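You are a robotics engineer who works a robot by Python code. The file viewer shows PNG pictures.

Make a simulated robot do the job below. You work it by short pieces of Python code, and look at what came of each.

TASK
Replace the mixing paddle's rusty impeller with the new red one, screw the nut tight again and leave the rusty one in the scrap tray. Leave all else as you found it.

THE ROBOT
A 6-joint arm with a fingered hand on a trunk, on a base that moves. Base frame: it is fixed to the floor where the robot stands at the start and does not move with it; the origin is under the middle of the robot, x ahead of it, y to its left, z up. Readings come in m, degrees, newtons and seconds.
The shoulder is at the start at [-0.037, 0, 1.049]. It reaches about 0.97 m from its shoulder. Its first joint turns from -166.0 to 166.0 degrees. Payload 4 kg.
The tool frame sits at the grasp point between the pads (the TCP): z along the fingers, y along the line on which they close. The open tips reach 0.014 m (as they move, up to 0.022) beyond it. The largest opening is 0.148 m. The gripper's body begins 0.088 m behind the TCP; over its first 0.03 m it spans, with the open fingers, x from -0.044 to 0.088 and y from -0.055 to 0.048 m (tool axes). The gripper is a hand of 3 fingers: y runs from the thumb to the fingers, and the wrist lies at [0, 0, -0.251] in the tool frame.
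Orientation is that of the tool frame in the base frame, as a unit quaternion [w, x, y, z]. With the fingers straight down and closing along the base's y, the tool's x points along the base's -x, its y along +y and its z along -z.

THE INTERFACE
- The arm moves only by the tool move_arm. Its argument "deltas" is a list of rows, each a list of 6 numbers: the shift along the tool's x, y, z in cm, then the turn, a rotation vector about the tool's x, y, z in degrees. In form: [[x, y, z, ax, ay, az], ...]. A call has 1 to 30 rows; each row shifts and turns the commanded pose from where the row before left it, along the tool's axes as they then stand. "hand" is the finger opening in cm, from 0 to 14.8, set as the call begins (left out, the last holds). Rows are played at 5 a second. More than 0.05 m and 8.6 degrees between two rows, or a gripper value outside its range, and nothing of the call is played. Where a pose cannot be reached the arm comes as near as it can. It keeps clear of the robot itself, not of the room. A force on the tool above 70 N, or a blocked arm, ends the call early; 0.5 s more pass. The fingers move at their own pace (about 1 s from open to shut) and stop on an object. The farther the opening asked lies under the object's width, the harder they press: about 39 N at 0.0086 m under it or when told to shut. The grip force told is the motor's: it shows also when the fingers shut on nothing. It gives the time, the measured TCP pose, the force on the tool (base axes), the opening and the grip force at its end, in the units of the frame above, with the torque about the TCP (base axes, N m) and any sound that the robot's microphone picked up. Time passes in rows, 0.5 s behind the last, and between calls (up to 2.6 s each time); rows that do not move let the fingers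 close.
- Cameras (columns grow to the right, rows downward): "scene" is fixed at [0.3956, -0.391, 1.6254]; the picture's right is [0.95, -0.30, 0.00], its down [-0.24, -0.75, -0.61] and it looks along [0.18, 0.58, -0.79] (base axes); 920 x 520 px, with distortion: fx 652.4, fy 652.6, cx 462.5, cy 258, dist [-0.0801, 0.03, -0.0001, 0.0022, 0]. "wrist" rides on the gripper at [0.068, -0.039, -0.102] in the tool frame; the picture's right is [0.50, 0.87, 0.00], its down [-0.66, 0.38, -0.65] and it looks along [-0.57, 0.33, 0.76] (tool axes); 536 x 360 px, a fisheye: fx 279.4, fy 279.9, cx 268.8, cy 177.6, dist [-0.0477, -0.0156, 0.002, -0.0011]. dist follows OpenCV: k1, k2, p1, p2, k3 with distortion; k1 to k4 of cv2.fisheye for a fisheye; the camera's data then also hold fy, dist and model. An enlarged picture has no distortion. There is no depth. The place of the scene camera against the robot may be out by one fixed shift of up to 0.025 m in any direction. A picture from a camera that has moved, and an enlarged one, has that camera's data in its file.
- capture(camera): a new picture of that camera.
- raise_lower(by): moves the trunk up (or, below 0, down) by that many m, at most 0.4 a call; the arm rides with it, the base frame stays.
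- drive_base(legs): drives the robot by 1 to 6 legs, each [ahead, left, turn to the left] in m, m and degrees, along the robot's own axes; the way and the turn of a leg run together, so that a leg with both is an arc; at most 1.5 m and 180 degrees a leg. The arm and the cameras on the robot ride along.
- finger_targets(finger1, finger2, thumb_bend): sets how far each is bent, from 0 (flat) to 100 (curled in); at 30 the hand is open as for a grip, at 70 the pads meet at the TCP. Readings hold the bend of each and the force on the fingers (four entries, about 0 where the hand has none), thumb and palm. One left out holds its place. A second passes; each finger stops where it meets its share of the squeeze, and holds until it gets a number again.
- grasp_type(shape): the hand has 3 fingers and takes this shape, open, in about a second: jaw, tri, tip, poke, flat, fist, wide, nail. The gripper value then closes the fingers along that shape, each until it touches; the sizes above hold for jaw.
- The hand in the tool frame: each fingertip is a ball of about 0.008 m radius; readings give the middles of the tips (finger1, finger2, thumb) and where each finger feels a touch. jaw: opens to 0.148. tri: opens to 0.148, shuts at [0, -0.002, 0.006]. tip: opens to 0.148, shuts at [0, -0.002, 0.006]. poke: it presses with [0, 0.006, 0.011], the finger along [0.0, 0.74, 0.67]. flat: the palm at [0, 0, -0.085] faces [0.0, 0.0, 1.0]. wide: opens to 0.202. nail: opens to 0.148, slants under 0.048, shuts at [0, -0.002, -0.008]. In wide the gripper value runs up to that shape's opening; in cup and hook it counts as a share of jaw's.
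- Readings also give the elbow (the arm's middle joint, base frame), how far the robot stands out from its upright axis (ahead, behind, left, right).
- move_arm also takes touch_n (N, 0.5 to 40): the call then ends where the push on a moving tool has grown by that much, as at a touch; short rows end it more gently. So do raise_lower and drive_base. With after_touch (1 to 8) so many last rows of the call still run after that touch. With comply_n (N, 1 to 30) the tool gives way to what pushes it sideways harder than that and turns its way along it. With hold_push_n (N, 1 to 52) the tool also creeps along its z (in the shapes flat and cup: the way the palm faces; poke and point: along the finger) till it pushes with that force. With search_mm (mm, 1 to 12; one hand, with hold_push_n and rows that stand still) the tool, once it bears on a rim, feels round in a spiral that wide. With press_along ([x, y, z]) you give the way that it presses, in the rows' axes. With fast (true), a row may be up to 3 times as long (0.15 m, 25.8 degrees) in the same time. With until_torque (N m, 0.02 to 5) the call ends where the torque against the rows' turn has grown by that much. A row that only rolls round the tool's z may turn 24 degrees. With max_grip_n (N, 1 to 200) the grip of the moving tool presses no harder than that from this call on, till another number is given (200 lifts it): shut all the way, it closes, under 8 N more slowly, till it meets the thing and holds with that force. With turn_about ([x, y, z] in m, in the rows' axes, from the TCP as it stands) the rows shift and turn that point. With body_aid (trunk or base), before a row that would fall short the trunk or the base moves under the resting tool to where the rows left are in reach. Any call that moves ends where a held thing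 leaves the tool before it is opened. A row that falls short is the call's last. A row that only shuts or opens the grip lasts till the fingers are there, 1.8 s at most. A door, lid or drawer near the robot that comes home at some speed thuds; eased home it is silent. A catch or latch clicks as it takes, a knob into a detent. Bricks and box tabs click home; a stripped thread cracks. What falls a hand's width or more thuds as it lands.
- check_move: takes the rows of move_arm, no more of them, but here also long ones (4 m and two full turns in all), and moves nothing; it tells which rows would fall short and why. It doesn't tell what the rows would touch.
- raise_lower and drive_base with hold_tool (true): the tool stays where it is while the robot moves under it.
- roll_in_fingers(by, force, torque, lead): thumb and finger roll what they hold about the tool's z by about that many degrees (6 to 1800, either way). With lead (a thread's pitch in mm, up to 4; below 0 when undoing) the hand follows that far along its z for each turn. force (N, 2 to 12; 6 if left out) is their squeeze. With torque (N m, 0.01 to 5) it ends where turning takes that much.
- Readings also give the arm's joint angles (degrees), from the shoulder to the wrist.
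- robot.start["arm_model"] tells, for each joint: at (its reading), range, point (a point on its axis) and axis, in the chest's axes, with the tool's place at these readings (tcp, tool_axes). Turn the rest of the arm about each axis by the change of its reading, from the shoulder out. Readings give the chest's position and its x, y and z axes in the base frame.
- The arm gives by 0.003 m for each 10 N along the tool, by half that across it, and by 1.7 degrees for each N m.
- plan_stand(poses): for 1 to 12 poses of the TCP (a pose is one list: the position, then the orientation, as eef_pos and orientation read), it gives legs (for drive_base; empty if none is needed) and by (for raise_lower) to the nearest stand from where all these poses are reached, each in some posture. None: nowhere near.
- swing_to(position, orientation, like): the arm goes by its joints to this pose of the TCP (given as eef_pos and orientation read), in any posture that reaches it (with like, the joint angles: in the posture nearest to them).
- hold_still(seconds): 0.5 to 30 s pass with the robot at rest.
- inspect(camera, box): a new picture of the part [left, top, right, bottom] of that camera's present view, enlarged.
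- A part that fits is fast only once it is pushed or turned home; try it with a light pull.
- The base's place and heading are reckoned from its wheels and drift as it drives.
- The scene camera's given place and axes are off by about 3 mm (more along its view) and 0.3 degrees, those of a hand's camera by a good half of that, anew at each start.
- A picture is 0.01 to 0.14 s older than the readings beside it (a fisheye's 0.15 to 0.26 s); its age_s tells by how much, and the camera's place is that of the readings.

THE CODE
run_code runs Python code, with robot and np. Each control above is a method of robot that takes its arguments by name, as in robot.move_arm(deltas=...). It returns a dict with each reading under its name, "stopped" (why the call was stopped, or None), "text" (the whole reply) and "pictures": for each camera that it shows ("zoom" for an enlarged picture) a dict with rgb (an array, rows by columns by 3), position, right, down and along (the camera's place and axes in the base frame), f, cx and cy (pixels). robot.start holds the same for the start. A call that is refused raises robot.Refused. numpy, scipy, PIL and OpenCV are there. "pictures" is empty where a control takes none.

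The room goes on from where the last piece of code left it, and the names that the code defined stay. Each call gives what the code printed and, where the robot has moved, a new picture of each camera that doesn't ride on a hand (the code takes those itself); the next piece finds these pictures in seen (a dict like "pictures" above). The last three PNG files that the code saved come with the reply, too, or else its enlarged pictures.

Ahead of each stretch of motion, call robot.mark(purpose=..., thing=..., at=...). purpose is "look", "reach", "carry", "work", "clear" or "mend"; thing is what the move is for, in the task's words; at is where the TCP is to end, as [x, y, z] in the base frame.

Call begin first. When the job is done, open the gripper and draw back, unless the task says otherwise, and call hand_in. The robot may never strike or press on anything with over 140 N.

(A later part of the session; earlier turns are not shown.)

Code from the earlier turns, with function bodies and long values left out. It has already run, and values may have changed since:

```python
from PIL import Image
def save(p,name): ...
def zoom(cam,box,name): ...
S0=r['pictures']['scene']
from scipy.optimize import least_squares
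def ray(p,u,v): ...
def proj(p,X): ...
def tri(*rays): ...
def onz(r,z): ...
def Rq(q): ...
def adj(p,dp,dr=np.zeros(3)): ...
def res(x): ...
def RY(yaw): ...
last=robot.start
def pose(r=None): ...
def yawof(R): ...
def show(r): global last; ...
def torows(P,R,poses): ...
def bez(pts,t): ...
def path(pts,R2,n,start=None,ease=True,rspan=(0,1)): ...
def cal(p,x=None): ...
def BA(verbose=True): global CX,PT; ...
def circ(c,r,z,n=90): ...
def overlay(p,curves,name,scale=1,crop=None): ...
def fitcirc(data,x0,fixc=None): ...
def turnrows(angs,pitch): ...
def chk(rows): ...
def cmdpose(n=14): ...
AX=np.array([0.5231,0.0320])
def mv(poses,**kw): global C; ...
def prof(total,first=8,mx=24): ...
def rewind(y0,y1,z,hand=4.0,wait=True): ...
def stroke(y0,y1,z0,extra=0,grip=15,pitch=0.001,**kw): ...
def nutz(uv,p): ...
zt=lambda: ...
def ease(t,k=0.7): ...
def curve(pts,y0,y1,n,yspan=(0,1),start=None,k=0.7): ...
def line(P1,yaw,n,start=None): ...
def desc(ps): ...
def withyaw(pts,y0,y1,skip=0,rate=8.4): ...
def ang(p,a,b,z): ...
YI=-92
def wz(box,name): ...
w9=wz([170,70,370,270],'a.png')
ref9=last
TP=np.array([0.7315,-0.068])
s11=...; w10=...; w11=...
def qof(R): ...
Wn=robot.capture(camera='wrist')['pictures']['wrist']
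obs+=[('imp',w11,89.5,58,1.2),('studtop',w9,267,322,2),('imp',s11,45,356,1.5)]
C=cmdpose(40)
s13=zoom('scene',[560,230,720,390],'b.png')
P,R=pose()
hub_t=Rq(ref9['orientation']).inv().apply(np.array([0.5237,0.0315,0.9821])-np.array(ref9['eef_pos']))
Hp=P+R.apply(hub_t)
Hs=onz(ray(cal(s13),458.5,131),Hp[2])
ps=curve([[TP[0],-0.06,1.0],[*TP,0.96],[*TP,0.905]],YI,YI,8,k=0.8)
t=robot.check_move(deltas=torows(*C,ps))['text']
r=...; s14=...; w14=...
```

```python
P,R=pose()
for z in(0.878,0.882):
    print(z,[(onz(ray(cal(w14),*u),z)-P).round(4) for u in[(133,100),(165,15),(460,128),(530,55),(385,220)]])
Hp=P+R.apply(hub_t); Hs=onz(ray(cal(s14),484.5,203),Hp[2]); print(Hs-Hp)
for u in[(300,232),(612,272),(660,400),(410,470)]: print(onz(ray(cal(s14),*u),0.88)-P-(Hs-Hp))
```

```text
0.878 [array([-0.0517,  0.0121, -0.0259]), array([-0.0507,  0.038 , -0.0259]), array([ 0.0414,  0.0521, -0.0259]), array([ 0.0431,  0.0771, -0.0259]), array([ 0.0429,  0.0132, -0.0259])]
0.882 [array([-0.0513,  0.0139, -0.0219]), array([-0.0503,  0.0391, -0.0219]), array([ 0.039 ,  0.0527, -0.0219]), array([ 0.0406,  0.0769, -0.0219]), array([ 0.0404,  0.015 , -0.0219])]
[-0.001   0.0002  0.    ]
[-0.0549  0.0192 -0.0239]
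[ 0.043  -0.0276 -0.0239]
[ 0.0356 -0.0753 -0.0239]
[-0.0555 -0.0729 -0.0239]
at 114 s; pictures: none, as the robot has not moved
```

```python
TP=np.array([0.7325,-0.068])
ps=[(np.array([*TP,z]),RY(YI)) for z in(0.900,0.895,0.890,0.886,0.883,0.881,0.879,0.877,0.875,0.873,0.871)]
r=mv(ps,touch_n=2.5); print(r['text'])
w15=wz([130,40,410,320],'a.png'); s15=zoom('scene',[550,300,690,440],'b.png')
```

```text
t 116.5 stop stopped in row 9: the force on the tool changed by as much as was asked; the commanded pose now lies on the row's line, as far along as the tool got P [ 0.7338 -0.0678  0.8786] ypr [-91.94   0.16   0.  ] F [0.7, -0.2, 0.5] M [-0.05, 0.04, -0.01] w 0.054 gf 15.1 ff [10.9, 14.7, 0.0, 0.0, 13.1, 0.1] j [6.0, 50.0, 0.0, 48.1, 1.1, 71.8, -4.4]
cmd [ 0.7324 -0.0681  0.8792] [-92.     0.02   0.04] 13 rms 0.84
time_s: 116.5
eef_pos: [0.7338, -0.0678, 0.8786]
orientation: [-0.001, 0.719, 0.695, -0.001]
ft_force: [0.7, -0.2, 0.5]
moment: [-0.05, 0.04, -0.01]
width: 0.054
grasp_force: 15.1
shape: tip
bend: [57.0, 56.0, 55.0]
finger forces: [10.9, 14.7, 0.0, 0.0, 13.1, 0.1]
fingertips: [[0.0277, 0.0159, 0.0048], [-0.0303, 0.0168, 0.0056], [0.0002, -0.0349, 0.0049]]
touch: [[0.0221, 0.0149, 0.0052], [-0.0274, 0.0144, 0.0061], [-0.0011, -0.0291, 0.0048]]
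joint angles: [6.0, 50.0, 0.0, 48.1, 1.1, 71.8, -4.4]
elbow: [0.3966, -0.0315, 1.2032]
joints allow a turn about the tool's z of: [170.0, -160.0]
trunk travel left (down, up): [-0.201, 0.116]
robot x, y, heading: [0.0906, -0.0007, -0.2]
stands out: [0.692, 0.309, 0.359, 0.26]
chest position: [0.0236, -0.0007, 1.0551]
chest axes: [[0.9839, -0.0004, -0.1784], [0.0004, 1.0, 0.0], [0.1784, -0.0001, 0.9839]]
stopped in row 9: the force on the tool changed by as much as was asked; the commanded pose now lies on the row's line, as far along as the tool got
a.png 1.51 times; it has an f, cx and cy of its own {'position': array([ 0.6978, -0.0002,  0.9807]), 'right': array([ 0.8817,  0.4718, -0.0036]), 'down': array([ 0.3598, -0.6674,  0.652 ]), 'along': array([ 0.3053, -0.5761, -0.7583]), 'f': 421.4, 'cx': 264.9, 'cy': 261.9, 'age_s': 0.176}
b.png 3.63 times; it has an f, cx and cy of its own {'position': array([ 0.3956, -0.391 ,  1.6254]), 'right': array([ 0.9545, -0.2982,  0.    ]), 'down': array([-0.2358, -0.7549, -0.612 ]), 'along': array([ 0.1825,  0.5842, -0.7908]), 'f': 2370.4, 'cx': -117.6, 'cy': -152.8, 'age_s': 0.025}
at 116 s; pictures: scene, a.png, b.png
```

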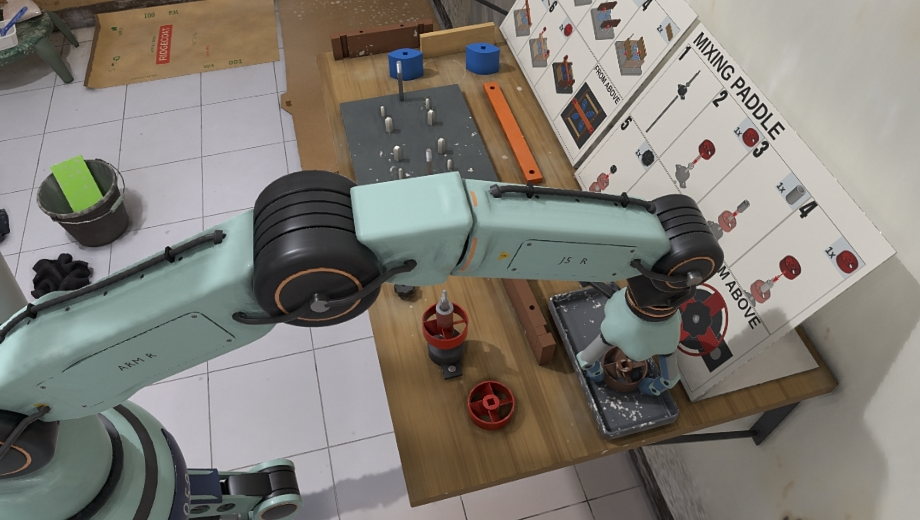

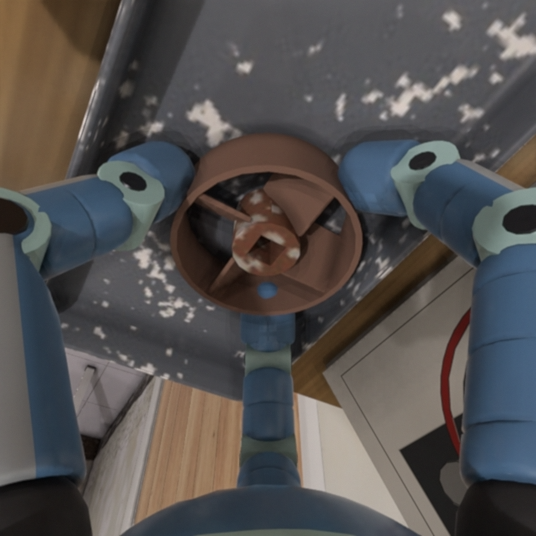

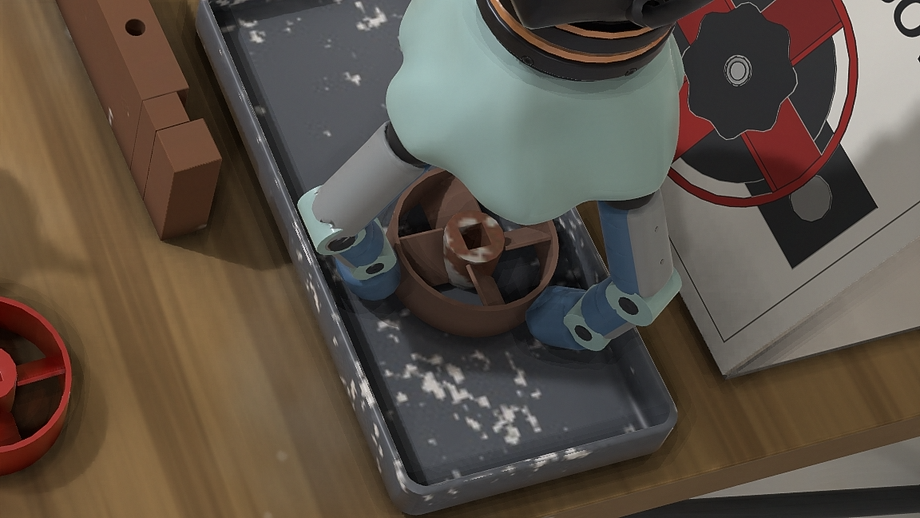

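```python
IP=np.array([0.5538,-0.0655]); YN=10
def handpts(op):
    r0=op/2+0.008; S=[]
    for a in(30,150,270):
        u=np.array([np.cos(np.radians(a)),np.sin(np.radians(a)),0])
        ch=[u*r0+[0,0,.006],u*(r0+.008)+[0,0,-.015],u*(r0*.6+.04)+[0,0,-.043],u*.042+[0,0,-.095]]
        for A,B in zip(ch,ch[1:]): S+=[(A+(B-A)*t,0.013) for t in np.linspace(0,1,5)]
    S+=[(np.array([0,0,-.135]),.055),(np.array([.074,-.043,-.108]),.025),(np.array([.05,-.029,-.115]),.012)]
    return S
def clear(P,R,op,top=0.936):
    best=(9,'')
    for c,rad in handpts(op):
        X=P+R.apply(c); dr_=np.linalg.norm(X[:2]-AX)
        for nm,r_,zt_ in(('ring',.029,top),('spacer',.011,.963),('stud',.005,1.0)):
            d=np.hypot(max(dr_-r_,0),max(X[2]-zt_,0))-rad
            best=min(best,(d,nm))
        for nm,lo,hi in(('beam',[.633,-.028,.85],[.654,.19,.909]),):
            d=np.linalg.norm(np.maximum(np.maximum(np.array(lo)-X,X-np.array(hi)),0))-rad; best=min(best,(d,nm))
    return round(best[0],3),best[1]
pts=[C[0],C[0]+[0,0,0.006],C[0]+[0,0,0.018]]
pts+=[p for p,_ in curve([[*TP,0.98],[0.64,-0.075,0.99],[IP[0],-0.07,0.98],[*IP,0.915]],0,0,14,start=pts[-1],k=0.6)]
ps=withyaw(pts,YI,YN,skip=3)
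for P,R in ps: print(P,yawof(R)[0].round(0),clear(P,R,.064))
print(clear(np.array([*IP,.875]),RY(YN),.074))
print(robot.check_move(deltas=torows(*C,ps+[(np.array([*IP,.875]),RY(YN))]))['text'])
```

```text
[ 0.7324 -0.0681  0.8792] -92.0 (np.float64(0.03), 'beam')
[ 0.7324 -0.0681  0.8852] -92.0 (np.float64(0.031), 'beam')
[ 0.7324 -0.0681  0.8972] -92.0 (np.float64(0.035), 'beam')
[ 0.7317 -0.0682  0.909 ] -84.0 (np.float64(0.043), 'beam')
[ 0.7282 -0.0684  0.9237] -76.0 (np.float64(0.049), 'beam')
[ 0.7204 -0.0688  0.9391] -68.0 (np.float64(0.054), 'beam')
[ 0.7072 -0.0695  0.9531] -61.0 (np.float64(0.053), 'beam')
[ 0.6889 -0.0702  0.9642] -53.0 (np.float64(0.045), 'beam')
[ 0.6665 -0.0707  0.9715] -45.0 (np.float64(0.044), 'beam')
[ 0.642  -0.071   0.9745] -37.0 (np.float64(0.047), 'beam')
[ 0.6176 -0.0708  0.9732] -29.0 (np.float64(0.056), 'beam')
[ 0.5956 -0.0702  0.9679] -21.0 (np.float64(0.045), 'stud')
[ 0.5778 -0.0693  0.9592] -14.0 (np.float64(0.039), 'ring')
[ 0.5652 -0.0682  0.9481] -6.0 (np.float64(0.035), 'ring')
[ 0.5578 -0.0671  0.9359] 2.0 (np.float64(0.037), 'beam')
[ 0.5545 -0.0662  0.9243] 10.0 (np.float64(0.037), 'beam')
[ 0.5538 -0.0655  0.915 ] 10.0 (np.float64(0.034), 'beam')
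(np.float64(0.016), 'beam')
every row is in reach
fingertips at the last pose, as now bent (base frame): [[0.523, -0.055, 0.87], [0.58, -0.044, 0.869], [0.56, -0.099, 0.87]]
at 116 s; pictures: scene
```

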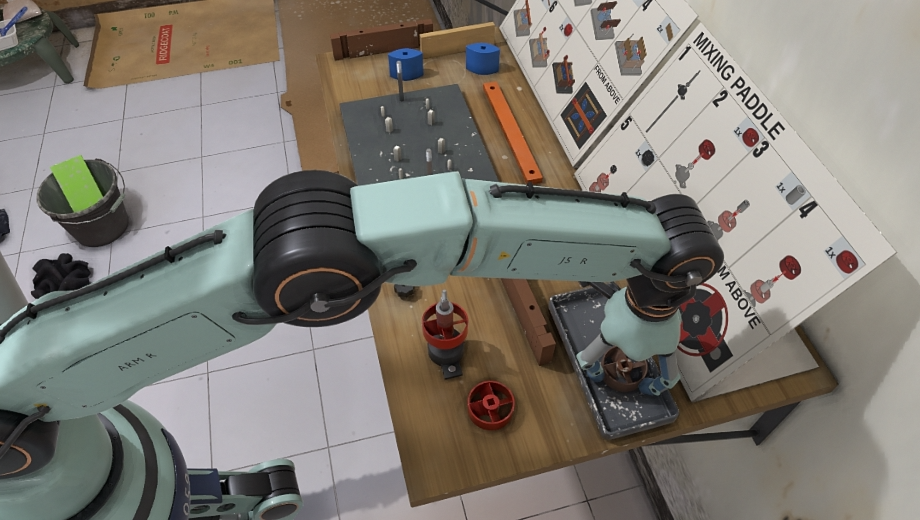

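```python
robot.mark(purpose='reach',thing='new red impeller',at=[*IP,0.875])
r=mv(ps,hand=6.3)
w16=wz([170,40,370,240],'a.png'); s16=zoom('scene',[400,280,690,445],'b.png'); s16b=zoom('scene',[415,272,475,332],'c.png')
```

```text
t 120.9 stop None P [ 0.555  -0.067   0.9147] ypr [10.33  0.01  0.11] F [-0.2, 0.5, 0.3] M [-0.05, 0.03, 0.01] w 0.0639 gf 0.0 ff [0.0, 0.0, 0.0, 0.0, 0.0, 0.0] j [7.9, 19.1, 0.0, 100.5, 1.8, 50.2, -109.3]
a.png 2.28 times; it has an f, cx and cy of its own {'position': array([ 0.4957, -0.1169,  1.0165]), 'right': array([-0.6475,  0.7621, -0.0006]), 'down': array([0.5769, 0.4907, 0.653 ]), 'along': array([ 0.498 ,  0.4224, -0.7573]), 'f': 637.0, 'cx': 264.1, 'cy': 375.8, 'age_s': 0.175}
b.png 3.09 times; it has an f, cx and cy of its own {'position': array([ 0.3956, -0.391 ,  1.6254]), 'right': array([ 0.9545, -0.2982,  0.    ]), 'down': array([-0.2358, -0.7549, -0.612 ]), 'along': array([ 0.1825,  0.5842, -0.7908]), 'f': 2015.1, 'cx': 201.5, 'cy': -68.1, 'age_s': 0.024}
c.png 8.61 times; it has an f, cx and cy of its own {'position': array([ 0.3956, -0.391 ,  1.6254]), 'right': array([ 0.9545, -0.2982,  0.    ]), 'down': array([-0.2358, -0.7549, -0.612 ]), 'along': array([ 0.1825,  0.5842, -0.7908]), 'f': 5616.8, 'cx': 610.8, 'cy': -120.5, 'age_s': 0.024}
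at 121 s; pictures: scene, a.png, b.png, c.png
```

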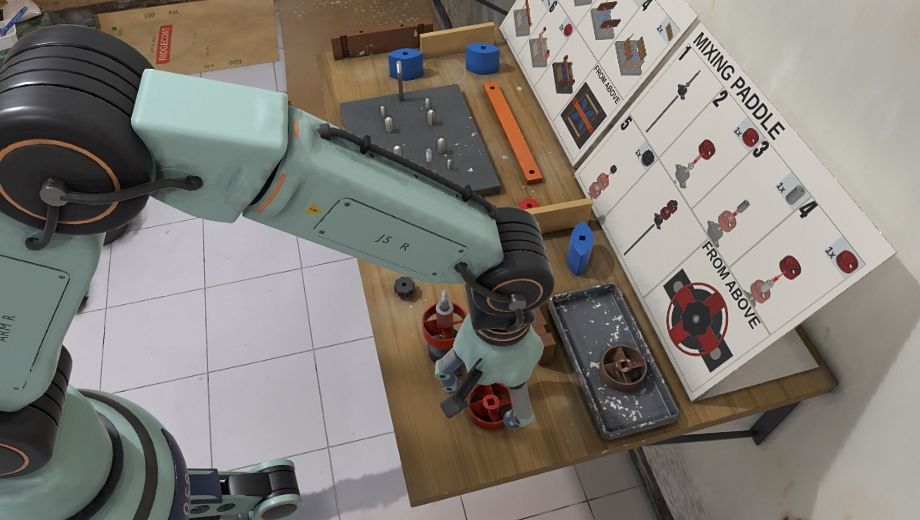

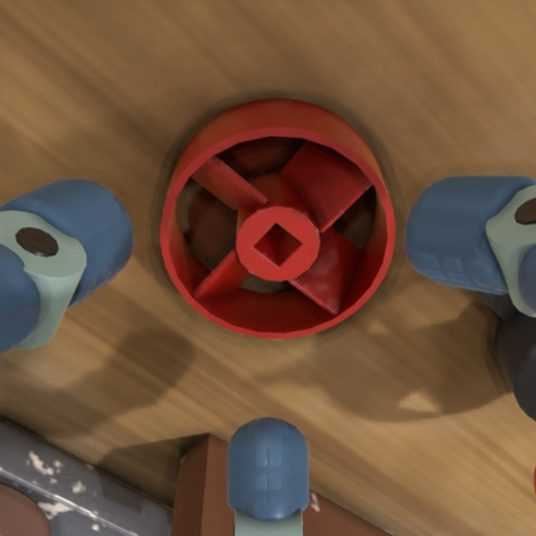

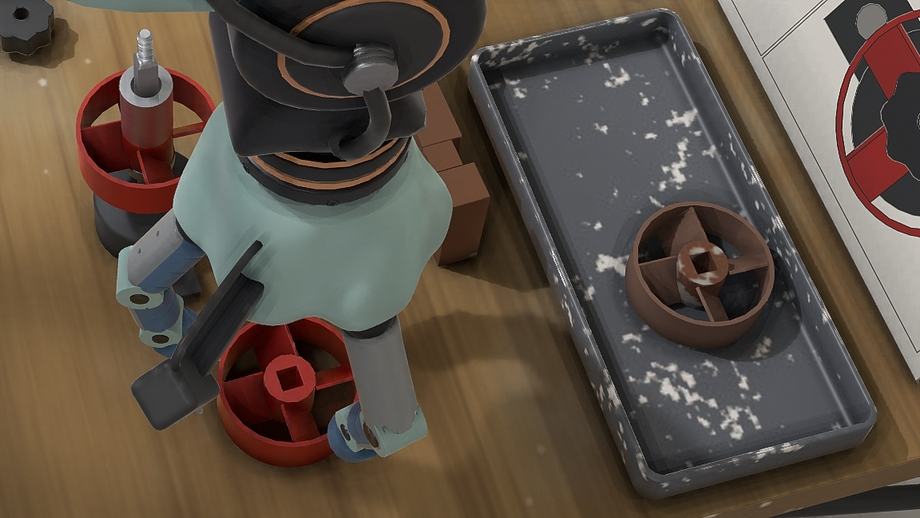

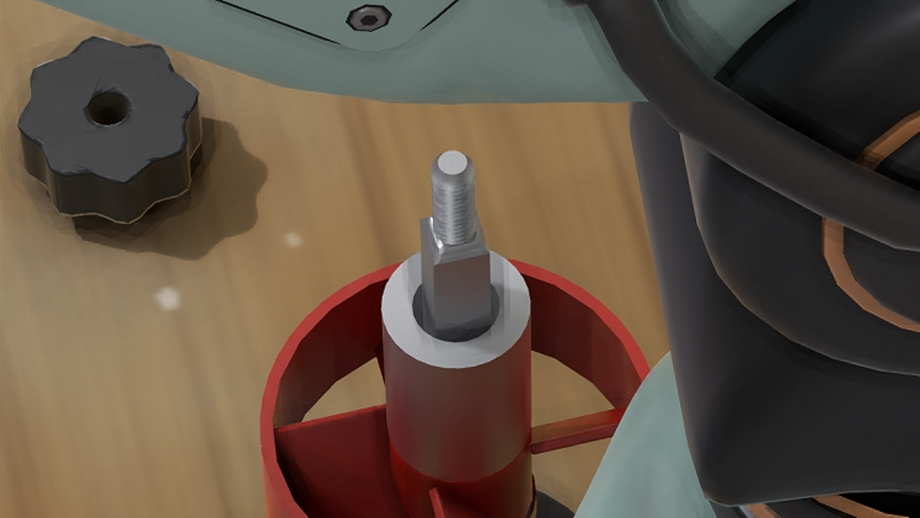

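```python
X=np.array([onz(ray(cal(w16),*u),0.877) for u in[(278,222.5),(302.5,243.5),(278.5,267.5),(254,247)]]); c=X.mean(0); d=X-c
print(c,np.linalg.norm(np.roll(X,1,0)-X,axis=1),(np.degrees(np.arctan2(d[:,1],d[:,0])))%90-45)
print(fitcirc([(w16,[(160,238),(396,238),(278,128),(278,340),(194,165),(362,165),(194,308),(362,308)])],[*c[:2],.029,.877]))
print('shaft edge',ang(s16b,(436,264),(489,252),.978))
print(pose()[0],C[0])
```

```text
[ 0.5515 -0.0659  0.877 ] [0.0089 0.0083 0.009  0.0085] [-3.3348  0.3998 -3.2173 -0.4653]
(array([ 0.4943, -0.1189,  0.    ,  1.0179]), array([ 0.,  0.,  0., -0., -0., -0., -0.,  0.]))
shaft edge -2.0
[ 0.555  -0.067   0.9147] [ 0.5538 -0.0655  0.915 ]
at 121 s; pictures: none, as the robot has not moved
```

```python
IP=np.array([0.552,-0.0655])
r=mv([(np.array([*IP,z]),RY(YN)) for z in(0.910,0.899,0.888,0.879,0.8755)],hand=7.2)
r=mv([C]*3,hand=0,max_grip_n=15); print(r['text'])
w17=wz([170,70,370,270],'a.png'); s17=zoom('scene',[440,362,540,442],'b.png'); ref17=last
```

```text
t 122.2 stop None P [ 0.5539 -0.0672  0.8757] ypr [10.21  0.11 -0.01] F [0.2, -0.3, 0.2] M [0.0, 0.0, -0.02] w 0.0718 gf 0.0 ff [0.0, 0.0, 0.0, 0.1, 0.0, 0.0] j [7.9, 22.3, 0.0, 102.6, 1.9, 44.9, -109.4]
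t 123.8 stop None P [ 0.5538 -0.0671  0.8754] ypr [10.21  0.11 -0.01] F [-0.1, -0.3, -0.9] M [0.02, 0.0, -0.01] w 0.0522 gf 14.6 ff [12.7, 12.7, 0.1, 0.0, 12.3, 0.0] j [7.8, 22.3, 0.0, 102.7, 1.9, 44.9, -109.4]
time_s: 123.8
eef_pos: [0.5538, -0.0671, 0.8754]
orientation: [-0.001, -0.089, 0.996, 0.0]
ft_force: [-0.1, -0.3, -0.9]
mean force: [0.08, -0.11, -0.11]
moment: [0.02, 0.0, -0.01]
width: 0.0522
grasp_force: 14.6
shape: tip
bend: [57.0, 57.0, 56.0]
finger forces: [12.7, 12.7, 0.1, 0.0, 12.3, 0.0]
fingertips: [[0.0291, 0.0174, 0.0057], [-0.0294, 0.016, 0.0055], [-0.0004, -0.0326, 0.005]]
touch: [[0.0244, 0.0143, 0.0047], [-0.0244, 0.0138, 0.005], [-0.0002, -0.0281, 0.0053]]
joint angles: [7.8, 22.3, 0.0, 102.7, 1.9, 44.9, -109.4]
elbow: [0.287, -0.0219, 1.3442]
joints allow a turn about the tool's z of: [280.0, -60.0]
trunk travel left (down, up): [-0.201, 0.116]
robot x, y, heading: [0.0906, -0.0007, -0.2]
stands out: [0.523, 0.308, 0.359, 0.26]
chest position: [0.0237, -0.0007, 1.0551]
chest axes: [[0.9839, -0.0004, -0.1785], [0.0004, 1.0, 0.0], [0.1785, -0.0001, 0.9839]]
a.png 2.39 times; it has an f, cx and cy of its own {'position': array([ 0.4947, -0.1172,  0.9787]), 'right': array([-0.6465,  0.7629,  0.0001]), 'down': array([0.577 , 0.4889, 0.6542]), 'along': array([ 0.4991,  0.4231, -0.7563]), 'f': 666.5, 'cx': 264.1, 'cy': 290.3, 'age_s': 0.177}
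b.png 6.39 times; it has an f, cx and cy of its own {'position': array([ 0.3956, -0.391 ,  1.6254]), 'right': array([ 0.9545, -0.2982,  0.    ]), 'down': array([-0.2358, -0.7549, -0.612 ]), 'along': array([ 0.1825,  0.5842, -0.7908]), 'f': 4166.5, 'cx': 283.8, 'cy': -665.4, 'age_s': 0.025}
at 124 s; pictures: scene, a.png, b.png
```

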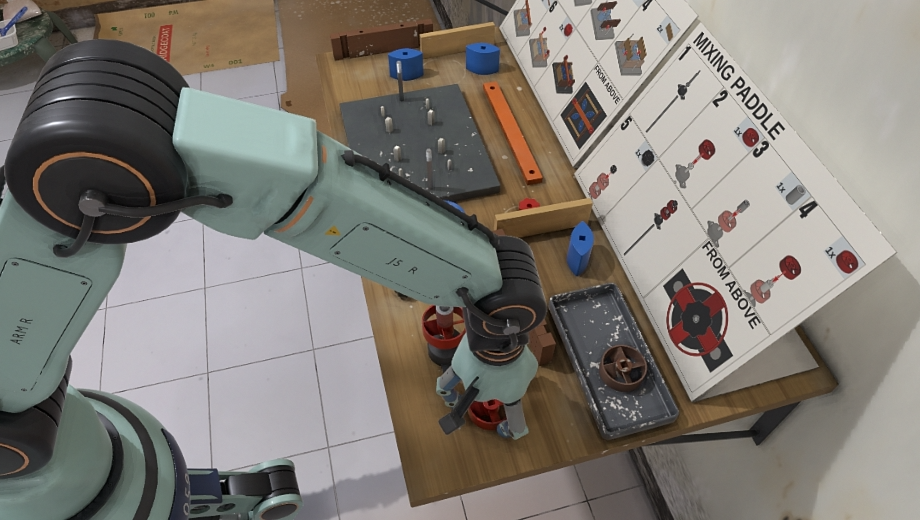

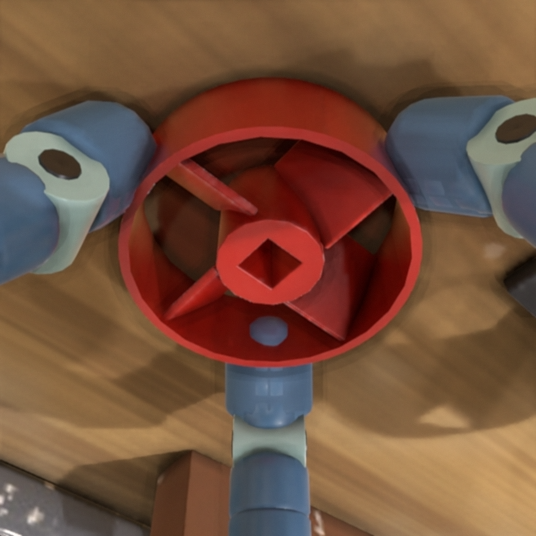

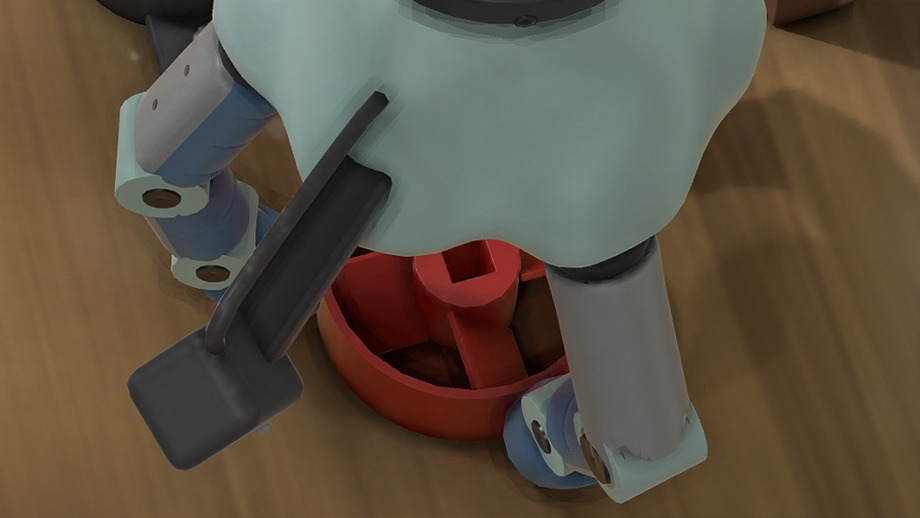

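```python
def camtool():
    # calibrated wrist camera in the tool frame
    pos=np.array([0.068,-0.039,-0.102])
    Rt=w17['Rt']; 
    return pos
def intool(p,uv,zt):
    q=cal(p); o,d=ray(q,*uv); Rt=p['Rt']
    o=np.array([0.068,-0.039,-0.102])+CX[6:9]; d=Rt.inv().apply(d)
    return o+d*(zt-o[2])/d[2]
def sq(p,uvs,zt):
    X=np.array([intool(p,u,zt) for u in uvs]); c=X.mean(0); d=X-c
    a=np.degrees(np.angle(np.sum(np.exp(4j*np.arctan2(d[:,1],d[:,0]))*-1)))/4
    return c,np.linalg.norm(np.roll(X,1,0)-X,axis=1),round(a,2)
def ringt(p,uvs):
    def rs(x): return [(np.linalg.norm(intool(p,u,x[2])[:2]-x[:2])-0.029)*1000 for u in uvs]
    f=least_squares(rs,[0,0,-.002],x_scale=.001); return f.x,f.fun.round(2)
print('new',sq(w17,[(269,238),(301,262),(272,289),(240,265)],-.0017), ringt(w17,[(119,250),(423,245),(271,127),(272,366)]))
print('old',sq(w10,[(258,247),(297,265),(276,297),(237,278)],-.0017), ringt(w10,[(115,258),(417,256),(266,139),(266,373)]))
def angt(p,a,b,zt=-.001):
    d=intool(p,b,zt)-intool(p,a,zt); return round((np.degrees(np.arctan2(d[1],d[0]))+45)%90-45,1)
print('new blades',angt(w17,(253,209),(181,163)),angt(w17,(327,247),(391,195)),angt(w17,(287,303),(344,338)),angt(w17,(217,270),(168,317)))
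print('old blades',angt(w10,(242,224),(160,188)),angt(w10,(318,248),(371,186)),angt(w10,(288,310),(356,340)),angt(w10,(213,287),(179,335)))
print('scene new',ang(s17,(452,284),(497,271),.877), ang(s17,(475,388),(450,313),.876))
```

```text
new (array([ 0.0005,  0.0007, -0.0017]), array([0.0086, 0.0085, 0.0089, 0.0088]), np.float64(11.64)) (array([ 0.0009,  0.0005, -0.0022]), array([ 0.11,  0.11, -0.13, -0.1 ]))
old (array([-0.0015,  0.0012, -0.0017]), array([0.0087, 0.0088, 0.0092, 0.0093]), np.float64(-0.58)) (array([-0.0012,  0.0008, -0.0025]), array([ 0.16,  0.16, -0.18, -0.14]))
new blades 7.5 12.7 8.9 10.5
old blades -1.5 2.3 0.6 0.6
scene new -0.2 88.7
at 124 s; pictures: none, as the robot has not moved
```

```python
YS=7.2; AT=np.array([0.5245,0.0305])
pts=[C[0]+[0,0,0.005]]+[p for p,_ in curve([[*IP,1.0],[*IP,1.07],[*AT,1.07],[*AT,1.026]],0,0,13,start=C[0]+[0,0,0.005],k=0.7)]
ps=withyaw(pts,YN,YS,skip=3,rate=0.5)
for P,R in ps: print(P,yawof(R)[0].round(1),clear(P,R,.054),np.linalg.norm(P[:2]-AX).round(3))
t=robot.check_move(deltas=torows(*C,ps))['text']; print(t)
assert t.startswith('every')
robot.mark(purpose='carry',thing='new red impeller',at=[*AT,0.9805])
r=mv(ps)
w18=wz([170,70,370,270],'a.png'); s18=zoom('scene',[405,255,485,335],'b.png'); w18b=wz([235,85,305,185],'c.png')
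```

```text
[ 0.552  -0.0655  0.8805] 10.0 (np.float64(0.024), 'beam') 0.102
[ 0.552  -0.0655  0.8968] 10.0 (np.float64(0.032), 'beam') 0.102
[ 0.5519 -0.0652  0.9214] 10.0 (np.float64(0.041), 'ring') 0.101
[ 0.5516 -0.064   0.9505] 9.5 (np.float64(0.043), 'ring') 0.1
[ 0.5506 -0.0606  0.9804] 9.1 (np.float64(0.051), 'ring') 0.097
[ 0.5486 -0.0537  1.0077] 8.6 (np.float64(0.055), 'stud') 0.089
[ 0.5454 -0.0426  1.0296] 8.1 (np.float64(0.049), 'stud') 0.078
[ 0.5412 -0.0277  1.0444] 7.7 (np.float64(0.045), 'stud') 0.062
[ 0.5363 -0.0108  1.0516] 7.2 (np.float64(0.042), 'stud') 0.045
[0.5317 0.0053 1.0521] 7.2 (np.float64(0.038), 'stud') 0.028
[0.528  0.0182 1.0473] 7.2 (np.float64(0.034), 'stud') 0.015
[0.5257 0.0263 1.0397] 7.2 (np.float64(0.029), 'stud') 0.006
[0.5247 0.0298 1.0318] 7.2 (np.float64(0.025), 'stud') 0.003
[0.5245 0.0305 1.026 ] 7.2 (np.float64(0.022), 'stud') 0.002
every row is in reach
fingertips at the last pose, as now bent (base frame): [[0.494, 0.044, 1.021], [0.551, 0.05, 1.021], [0.529, -0.002, 1.021]]
t 127.0 stop None P [0.5249 0.0311 1.0268] ypr [ 7.34 -0.13 -0.22] F [0.0, 0.8, -1.0] M [-0.03, -0.02, 0.03] w 0.0522 gf 15.2 ff [12.6, 12.7, 0.0, 0.0, 12.7, 0.0] j [-4.4, 6.5, 0.0, 99.7, -1.0, 63.5, -92.7]
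a.png 2.39 times; it has an f, cx and cy of its own {'position': array([ 0.4618, -0.0156,  1.128 ]), 'right': array([-0.6079,  0.794 , -0.0009]), 'down': array([0.6004, 0.4604, 0.654 ]), 'along': array([ 0.5196,  0.3971, -0.7566]), 'f': 666.5, 'cx': 264.1, 'cy': 290.3, 'age_s': 0.197}
b.png 6.45 times; it has an f, cx and cy of its own {'position': array([ 0.3956, -0.391 ,  1.6254]), 'right': array([ 0.9545, -0.2982,  0.    ]), 'down': array([-0.2358, -0.7549, -0.612 ]), 'along': array([ 0.1825,  0.5842, -0.7908]), 'f': 4211.1, 'cx': 573.4, 'cy': 19.3, 'age_s': 0.046}
c.png 5.12 times; it has an f, cx and cy of its own {'position': array([ 0.4618, -0.0156,  1.128 ]), 'right': array([-0.6079,  0.794 , -0.0009]), 'down': array([0.6004, 0.4604, 0.654 ]), 'along': array([ 0.5196,  0.3971, -0.7566]), 'f': 1430.1, 'cx': 261.4, 'cy': 497.5, 'age_s': 0.197}
at 127 s; pictures: scene, a.png, b.png, c.png
```

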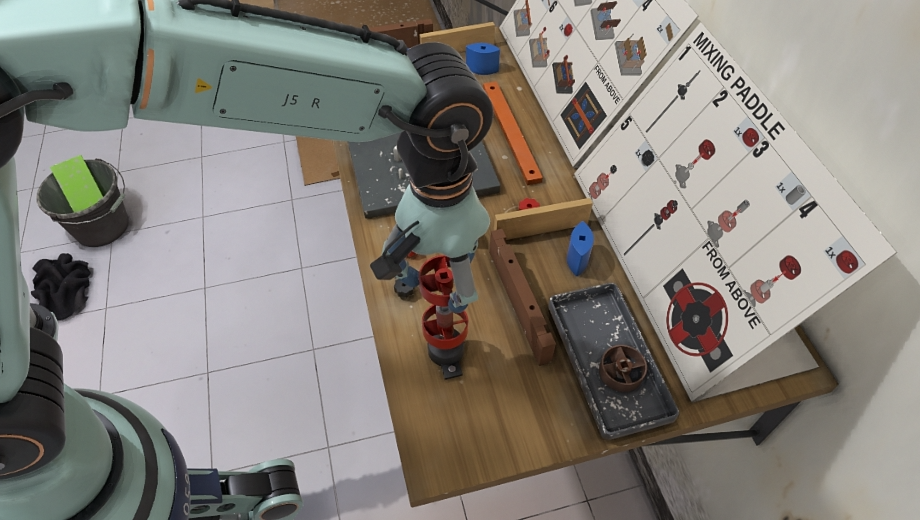

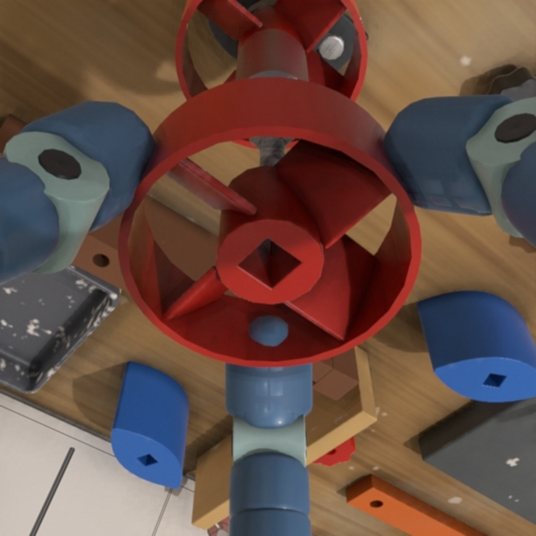

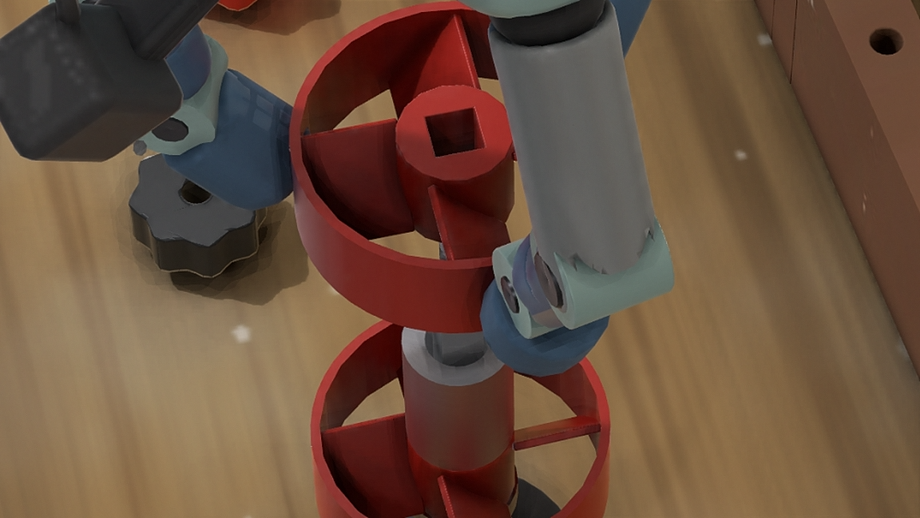

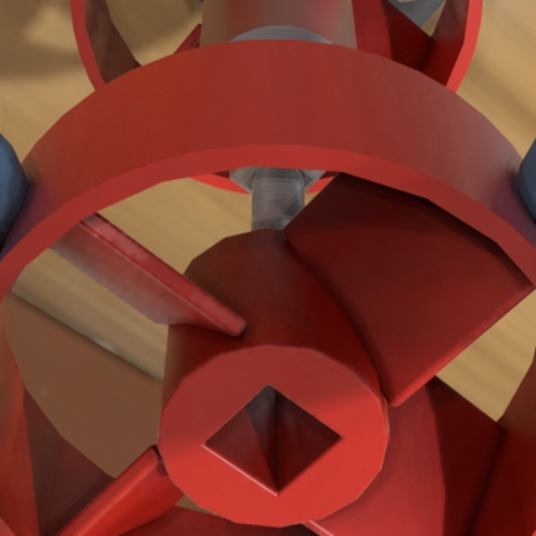

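```python
def lat(p,uvA,zA,uvB,zB):
    q=cal(p); A=onz(ray(q,*uvA),zA); B=onz(ray(q,*uvB),zB); h=A[:2]-q['position'][:2]; h/=np.linalg.norm(h); n=np.array([h[1],-h[0]])
    return n,(B-A)[:2]@n,A,B
P,R=pose(); zh=P[2]+0.002
hs=np.mean([(425,116),(473,107),(483,148),(435,157)],0); hw=np.mean([(269,384),(343,437),(277,495),(203,446)],0)
a=lat(w18b,hw,zh,(278,200),0.990); print(a)
Hs=onz(ray(cal(s18),*hs),zh); St=onz(ray(cal(s16b),453,161.5),0.9988); print('scene hole',Hs,'stud',St)
h=St[:2]-cal(s18)['position'][:2]; h/=np.linalg.norm(h); n=np.array([h[1],-h[0]]); b=(n,(St-Hs)[:2]@n); print(b)
print('offset hole->stud',np.linalg.solve(np.array([a[0],b[0]]),[a[1],b[1]]))
print('held',ang(s18,(435,157),(483,148),zh),ang(s18,(302,136),(396,120),zh),ang(s18,(478,88),(456,15),zh),ang(s18,(451,258),(432,187),zh))
print('lower',ang(s18,(322,432),(404,415),.935),ang(s18,(513,436),(598,419),.935))
```

```text
(array([ 0.6174, -0.7867]), np.float64(-0.0007799006941536951), array([0.5228, 0.0315, 1.0288]), array([0.5202, 0.0305, 0.99  ]))
scene hole [0.5241 0.0314 1.0288] stud [0.5237 0.0312 0.9988]
(array([ 0.9661, -0.2583]), np.float64(-0.0003388076983205238))
offset hole->stud [-0.0001  0.0009]
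held -4.2 -5.2 87.0 86.1
lower -3.5 -4.0
at 127 s; pictures: none, as the robot has not moved
```

```python
AT=np.array([0.5244,0.0315])
zs=[1.022,1.018,1.014,1.010,1.006,1.003,1.000,0.997,0.994,0.990,0.986,0.983,0.981,0.979,0.977,0.975]
r=mv([(np.array([*AT,z]),RY(YS)) for z in zs],touch_n=4); print(r['text'])
w19=wz([170,70,370,270],'a.png'); s19=zoom('scene',[405,265,485,345],'b.png')
```

```text
t 129.5 stop stopped in row 10: the force on the tool changed by as much as was asked; the commanded pose now lies on the row's line, as far along as the tool got P [0.524  0.0317 0.9973] ypr [ 7.34 -0.01 -0.11] F [-2.4, -0.1, -1.9] M [-0.07, 0.03, -0.02] w 0.0526 gf 15.2 ff [14.2, 12.4, 0.0, 0.0, 12.5, 0.1] j [-4.3, 8.3, 0.0, 102.2, -1.0, 59.2, -92.7]
cmd [0.5244 0.0313 0.9987] [7.27 0.05 0.03] 17 rms 0.93
time_s: 129.5
eef_pos: [0.524, 0.0317, 0.9973]
orientation: [0.0, -0.064, 0.998, -0.001]
ft_force: [-2.4, -0.1, -1.9]
moment: [-0.07, 0.03, -0.02]
width: 0.0526
grasp_force: 15.2
shape: tip
bend: [56.0, 57.0, 56.0]
finger forces: [14.2, 12.4, 0.0, 0.0, 12.5, 0.1]
fingertips: [[0.0291, 0.0161, 0.0054], [-0.0282, 0.0164, 0.0051], [-0.0004, -0.0326, 0.005]]
touch: [[0.025, 0.0147, 0.0054], [-0.0241, 0.0141, 0.0046], [0.0, -0.0281, 0.0052]]
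joint angles: [-4.3, 8.3, 0.0, 102.2, -1.0, 59.2, -92.7]
elbow: [0.2088, 0.0088, 1.393]
joints allow a turn about the tool's z of: [260.0, -80.0]
trunk travel left (down, up): [-0.201, 0.116]
robot x, y, heading: [0.0906, -0.0007, -0.2]
stands out: [0.495, 0.309, 0.359, 0.26]
chest position: [0.0236, -0.0007, 1.0551]
chest axes: [[0.984, -0.0004, -0.1784], [0.0004, 1.0, -0.0001], [0.1784, 0.0, 0.984]]
stopped in row 10: the force on the tool changed by as much as was asked; the commanded pose now lies on the row's line, as far along as the tool got
a.png 2.39 times; it has an f, cx and cy of its own {'position': array([ 0.4625, -0.017 ,  1.0984]), 'right': array([-0.6077,  0.7942, -0.0033]), 'down': array([0.6002, 0.462 , 0.6529]), 'along': array([ 0.52  ,  0.3948, -0.7575]), 'f': 666.5, 'cx': 264.1, 'cy': 290.3, 'age_s': 0.181}
b.png 6.45 times; it has an f, cx and cy of its own {'position': array([ 0.3956, -0.391 ,  1.6254]), 'right': array([ 0.9545, -0.2982,  0.    ]), 'down': array([-0.2358, -0.7549, -0.612 ]), 'along': array([ 0.1825,  0.5842, -0.7908]), 'f': 4211.1, 'cx': 573.6, 'cy': -45.5, 'age_s': 0.03}
at 129 s; pictures: scene, a.png, b.png
```

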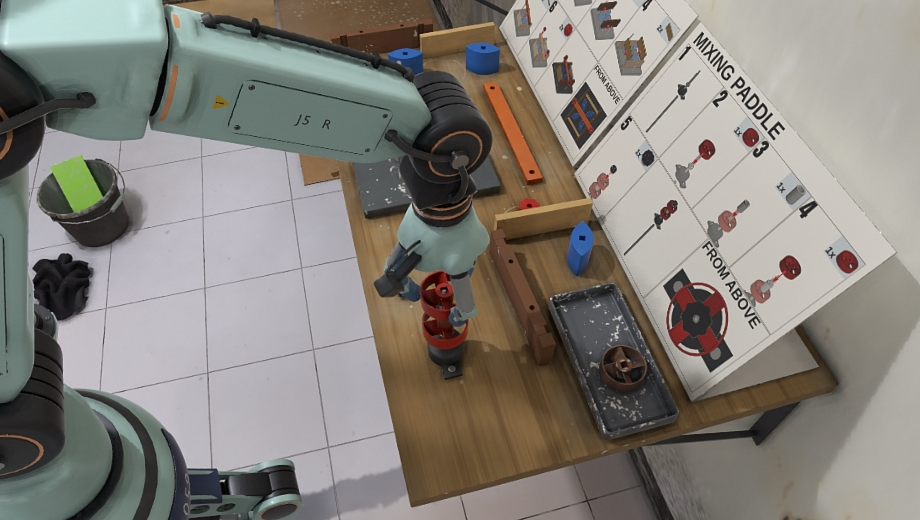

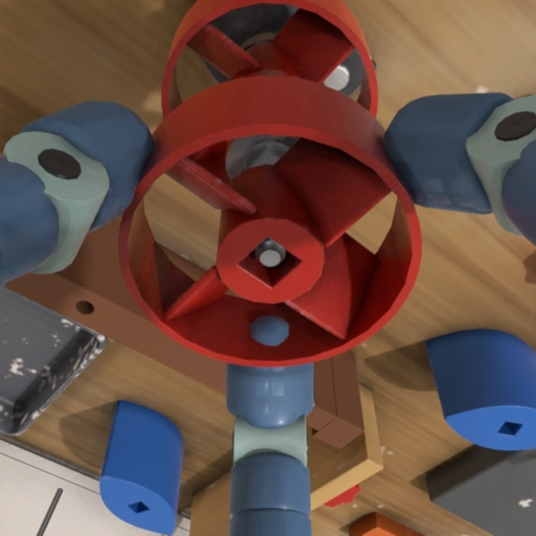

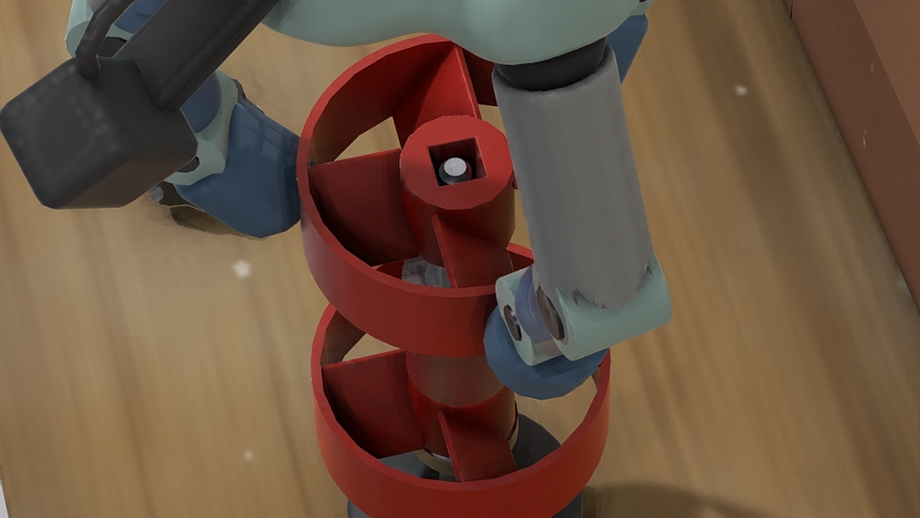

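```python
AT=np.array([0.5236,0.0314])
zs=[0.9975,0.995,0.992,0.989,0.986,0.983,0.981,0.979,0.977,0.975]
r=mv([(np.array([*AT,z]),RY(YS)) for z in zs],touch_n=7); print(r['text'])
w20=wz([170,70,370,270],'a.png'); s20=zoom('scene',[405,265,485,345],'b.png')
```

```text
t 132.0 stop stopped in row 10: the force on the tool changed by as much as was asked; the commanded pose now lies on the row's line, as far along as the tool got P [0.5235 0.0316 0.9817] ypr [ 7.34 -0.13 -0.22] F [0.0, 0.1, 1.4] M [-0.04, 0.03, -0.02] w 0.0524 gf 14.9 ff [13.2, 12.4, 0.0, 0.0, 13.2, 0.0] j [-4.3, 9.3, 0.0, 103.8, -1.1, 56.5, -92.6]
cmd [0.5235 0.0315 0.9811] [ 7.23 -0.07 -0.01] 13 rms 0.91
time_s: 132.0
eef_pos: [0.5235, 0.0316, 0.9817]
orientation: [0.001, -0.064, 0.998, -0.002]
ft_force: [0.0, 0.1, 1.4]
moment: [-0.04, 0.03, -0.02]
width: 0.0524
grasp_force: 14.9
shape: tip
bend: [57.0, 57.0, 56.0]
finger forces: [13.2, 12.4, 0.0, 0.0, 13.2, 0.0]
fingertips: [[0.0291, 0.0161, 0.0054], [-0.029, 0.0177, 0.0053], [-0.0004, -0.0326, 0.005]]
touch: [[0.0242, 0.0134, 0.0058], [-0.0243, 0.0141, 0.0049], [-0.0004, -0.0275, 0.0047]]
joint angles: [-4.3, 9.3, 0.0, 103.8, -1.1, 56.5, -92.6]
elbow: [0.2147, 0.0066, 1.3888]
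joints allow a turn about the tool's z of: [260.0, -80.0]
trunk travel left (down, up): [-0.201, 0.116]
robot x, y, heading: [0.0906, -0.0007, -0.2]
stands out: [0.495, 0.309, 0.359, 0.26]
chest position: [0.0236, -0.0008, 1.0551]
chest axes: [[0.984, -0.0004, -0.1784], [0.0004, 1.0, 0.0], [0.1784, -0.0001, 0.984]]
stopped in row 10: the force on the tool changed by as much as was asked; the commanded pose now lies on the row's line, as far along as the tool got
a.png 2.39 times; it has an f, cx and cy of its own {'position': array([ 0.4619, -0.0156,  1.0827]), 'right': array([-0.6063,  0.7952, -0.0034]), 'down': array([0.601 , 0.461 , 0.6529]), 'along': array([ 0.5208,  0.3938, -0.7575]), 'f': 666.5, 'cx': 264.1, 'cy': 290.3, 'age_s': 0.204}
b.png 6.45 times; it has an f, cx and cy of its own {'position': array([ 0.3956, -0.391 ,  1.6254]), 'right': array([ 0.9545, -0.2982,  0.    ]), 'down': array([-0.2358, -0.7549, -0.612 ]), 'along': array([ 0.1825,  0.5842, -0.7908]), 'f': 4211.1, 'cx': 573.6, 'cy': -45.5, 'age_s': 0.02}
at 132 s; pictures: scene, a.png, b.png
```

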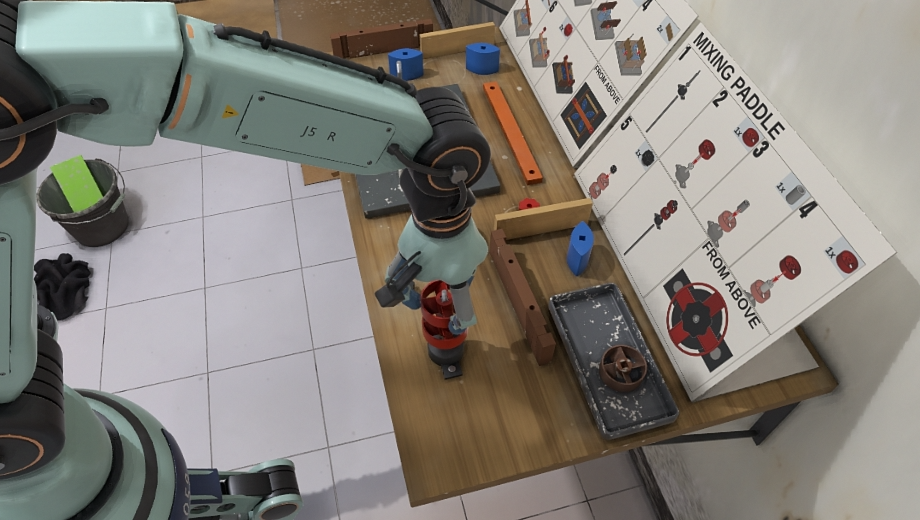

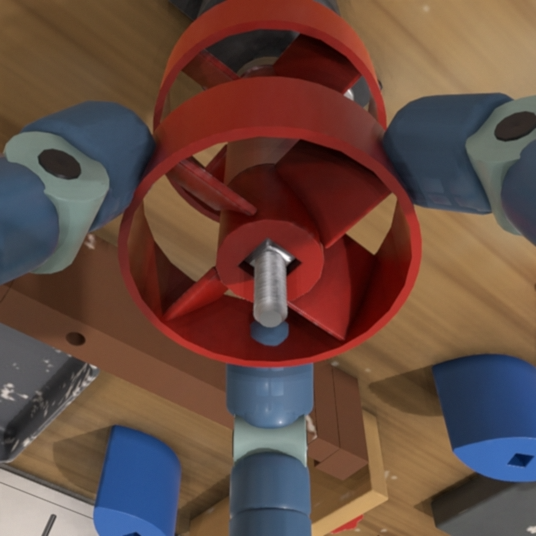

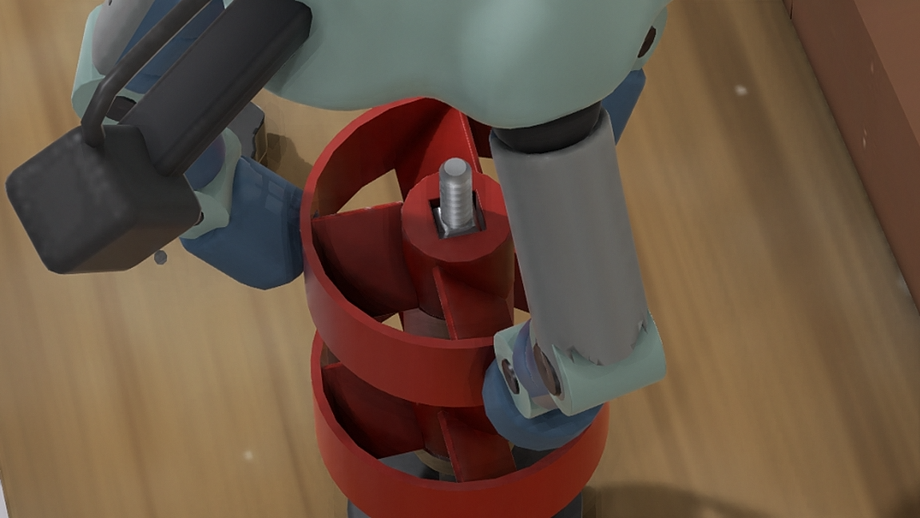

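```python
Nsc=onz(ray(cal(s16b),108,107.5),0.8755); print(Nsc)
NP2=Nsc[:2]+[-0.0005,0.0005]
AX=np.array([0.5229,0.0318])
for y in(7,-10,-20,-30,-45): print(y,[clear(np.array([*NP2,z]),RY(y),op,top=0.983) for z,op in((0.95,.066),(0.91,.066),(0.876,.042))])
YU=-25
pts=[C[0],C[0]+[0,0,0.008]]+[p for p,_ in curve([[*AT,1.06],[*NP2,1.10],[*NP2,1.03],[*NP2,0.91]],0,0,13,start=C[0]+[0,0,0.008],k=0.7)]
ps=withyaw(pts,YS,YU,skip=3,rate=5)
for P,R in ps: print(P,yawof(R)[0].round(1),clear(P,R,.066,top=.983))
print(robot.check_move(deltas=torows(*C,ps+[(np.array([*NP2,.875]),RY(YU))]))['text'])
```

```text
[0.4949 0.1404 0.8755]
7 [(np.float64(0.01), 'ring'), (np.float64(0.007), 'ring'), (np.float64(0.014), 'ring')]
-10 [(np.float64(0.02), 'ring'), (np.float64(0.018), 'ring'), (np.float64(0.023), 'ring')]
-20 [(np.float64(0.029), 'ring'), (np.float64(0.028), 'ring'), (np.float64(0.031), 'ring')]
-30 [(np.float64(0.04), 'ring'), (np.float64(0.039), 'ring'), (np.float64(0.033), 'ring')]
-45 [(np.float64(0.055), 'ring'), (np.float64(0.049), 'ring'), (np.float64(0.033), 'ring')]
[0.5235 0.0315 0.9811] 7.2 (np.float64(-0.002), 'ring')
[0.5235 0.0315 0.9891] 7.2 (np.float64(-0.002), 'ring')
[0.5233 0.0322 0.9987] 7.2 (np.float64(0.002), 'ring')
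[0.5223 0.0362 1.0131] 2.6 (np.float64(0.012), 'ring')
[0.5198 0.0454 1.0293] -2.0 (np.float64(0.02), 'stud')
[0.5159 0.0601 1.044 ] -6.6 (np.float64(0.027), 'stud')
[0.511  0.0786 1.0539] -11.2 (np.float64(0.038), 'stud')
[0.5059 0.0978 1.0561] -15.8 (np.float64(0.047), 'stud')
[0.5014 0.1147 1.0489] -20.4 (np.float64(0.053), 'ring')
[0.498  0.1274 1.0323] -25.0 (np.float64(0.048), 'ring')
[0.4959 0.1353 1.0081] -25.0 (np.float64(0.041), 'ring')
[0.4948 0.1392 0.9796] -25.0 (np.float64(0.039), 'ring')
[0.4945 0.1406 0.9509] -25.0 (np.float64(0.034), 'ring')
[0.4944 0.1409 0.9264] -25.0 (np.float64(0.033), 'ring')
[0.4944 0.1409 0.91  ] -25.0 (np.float64(0.033), 'ring')
every row is in reach
fingertips at the last pose, as now bent (base frame): [[0.475, 0.167, 0.87], [0.528, 0.144, 0.87], [0.481, 0.111, 0.87]]
at 132 s; pictures: scene
```

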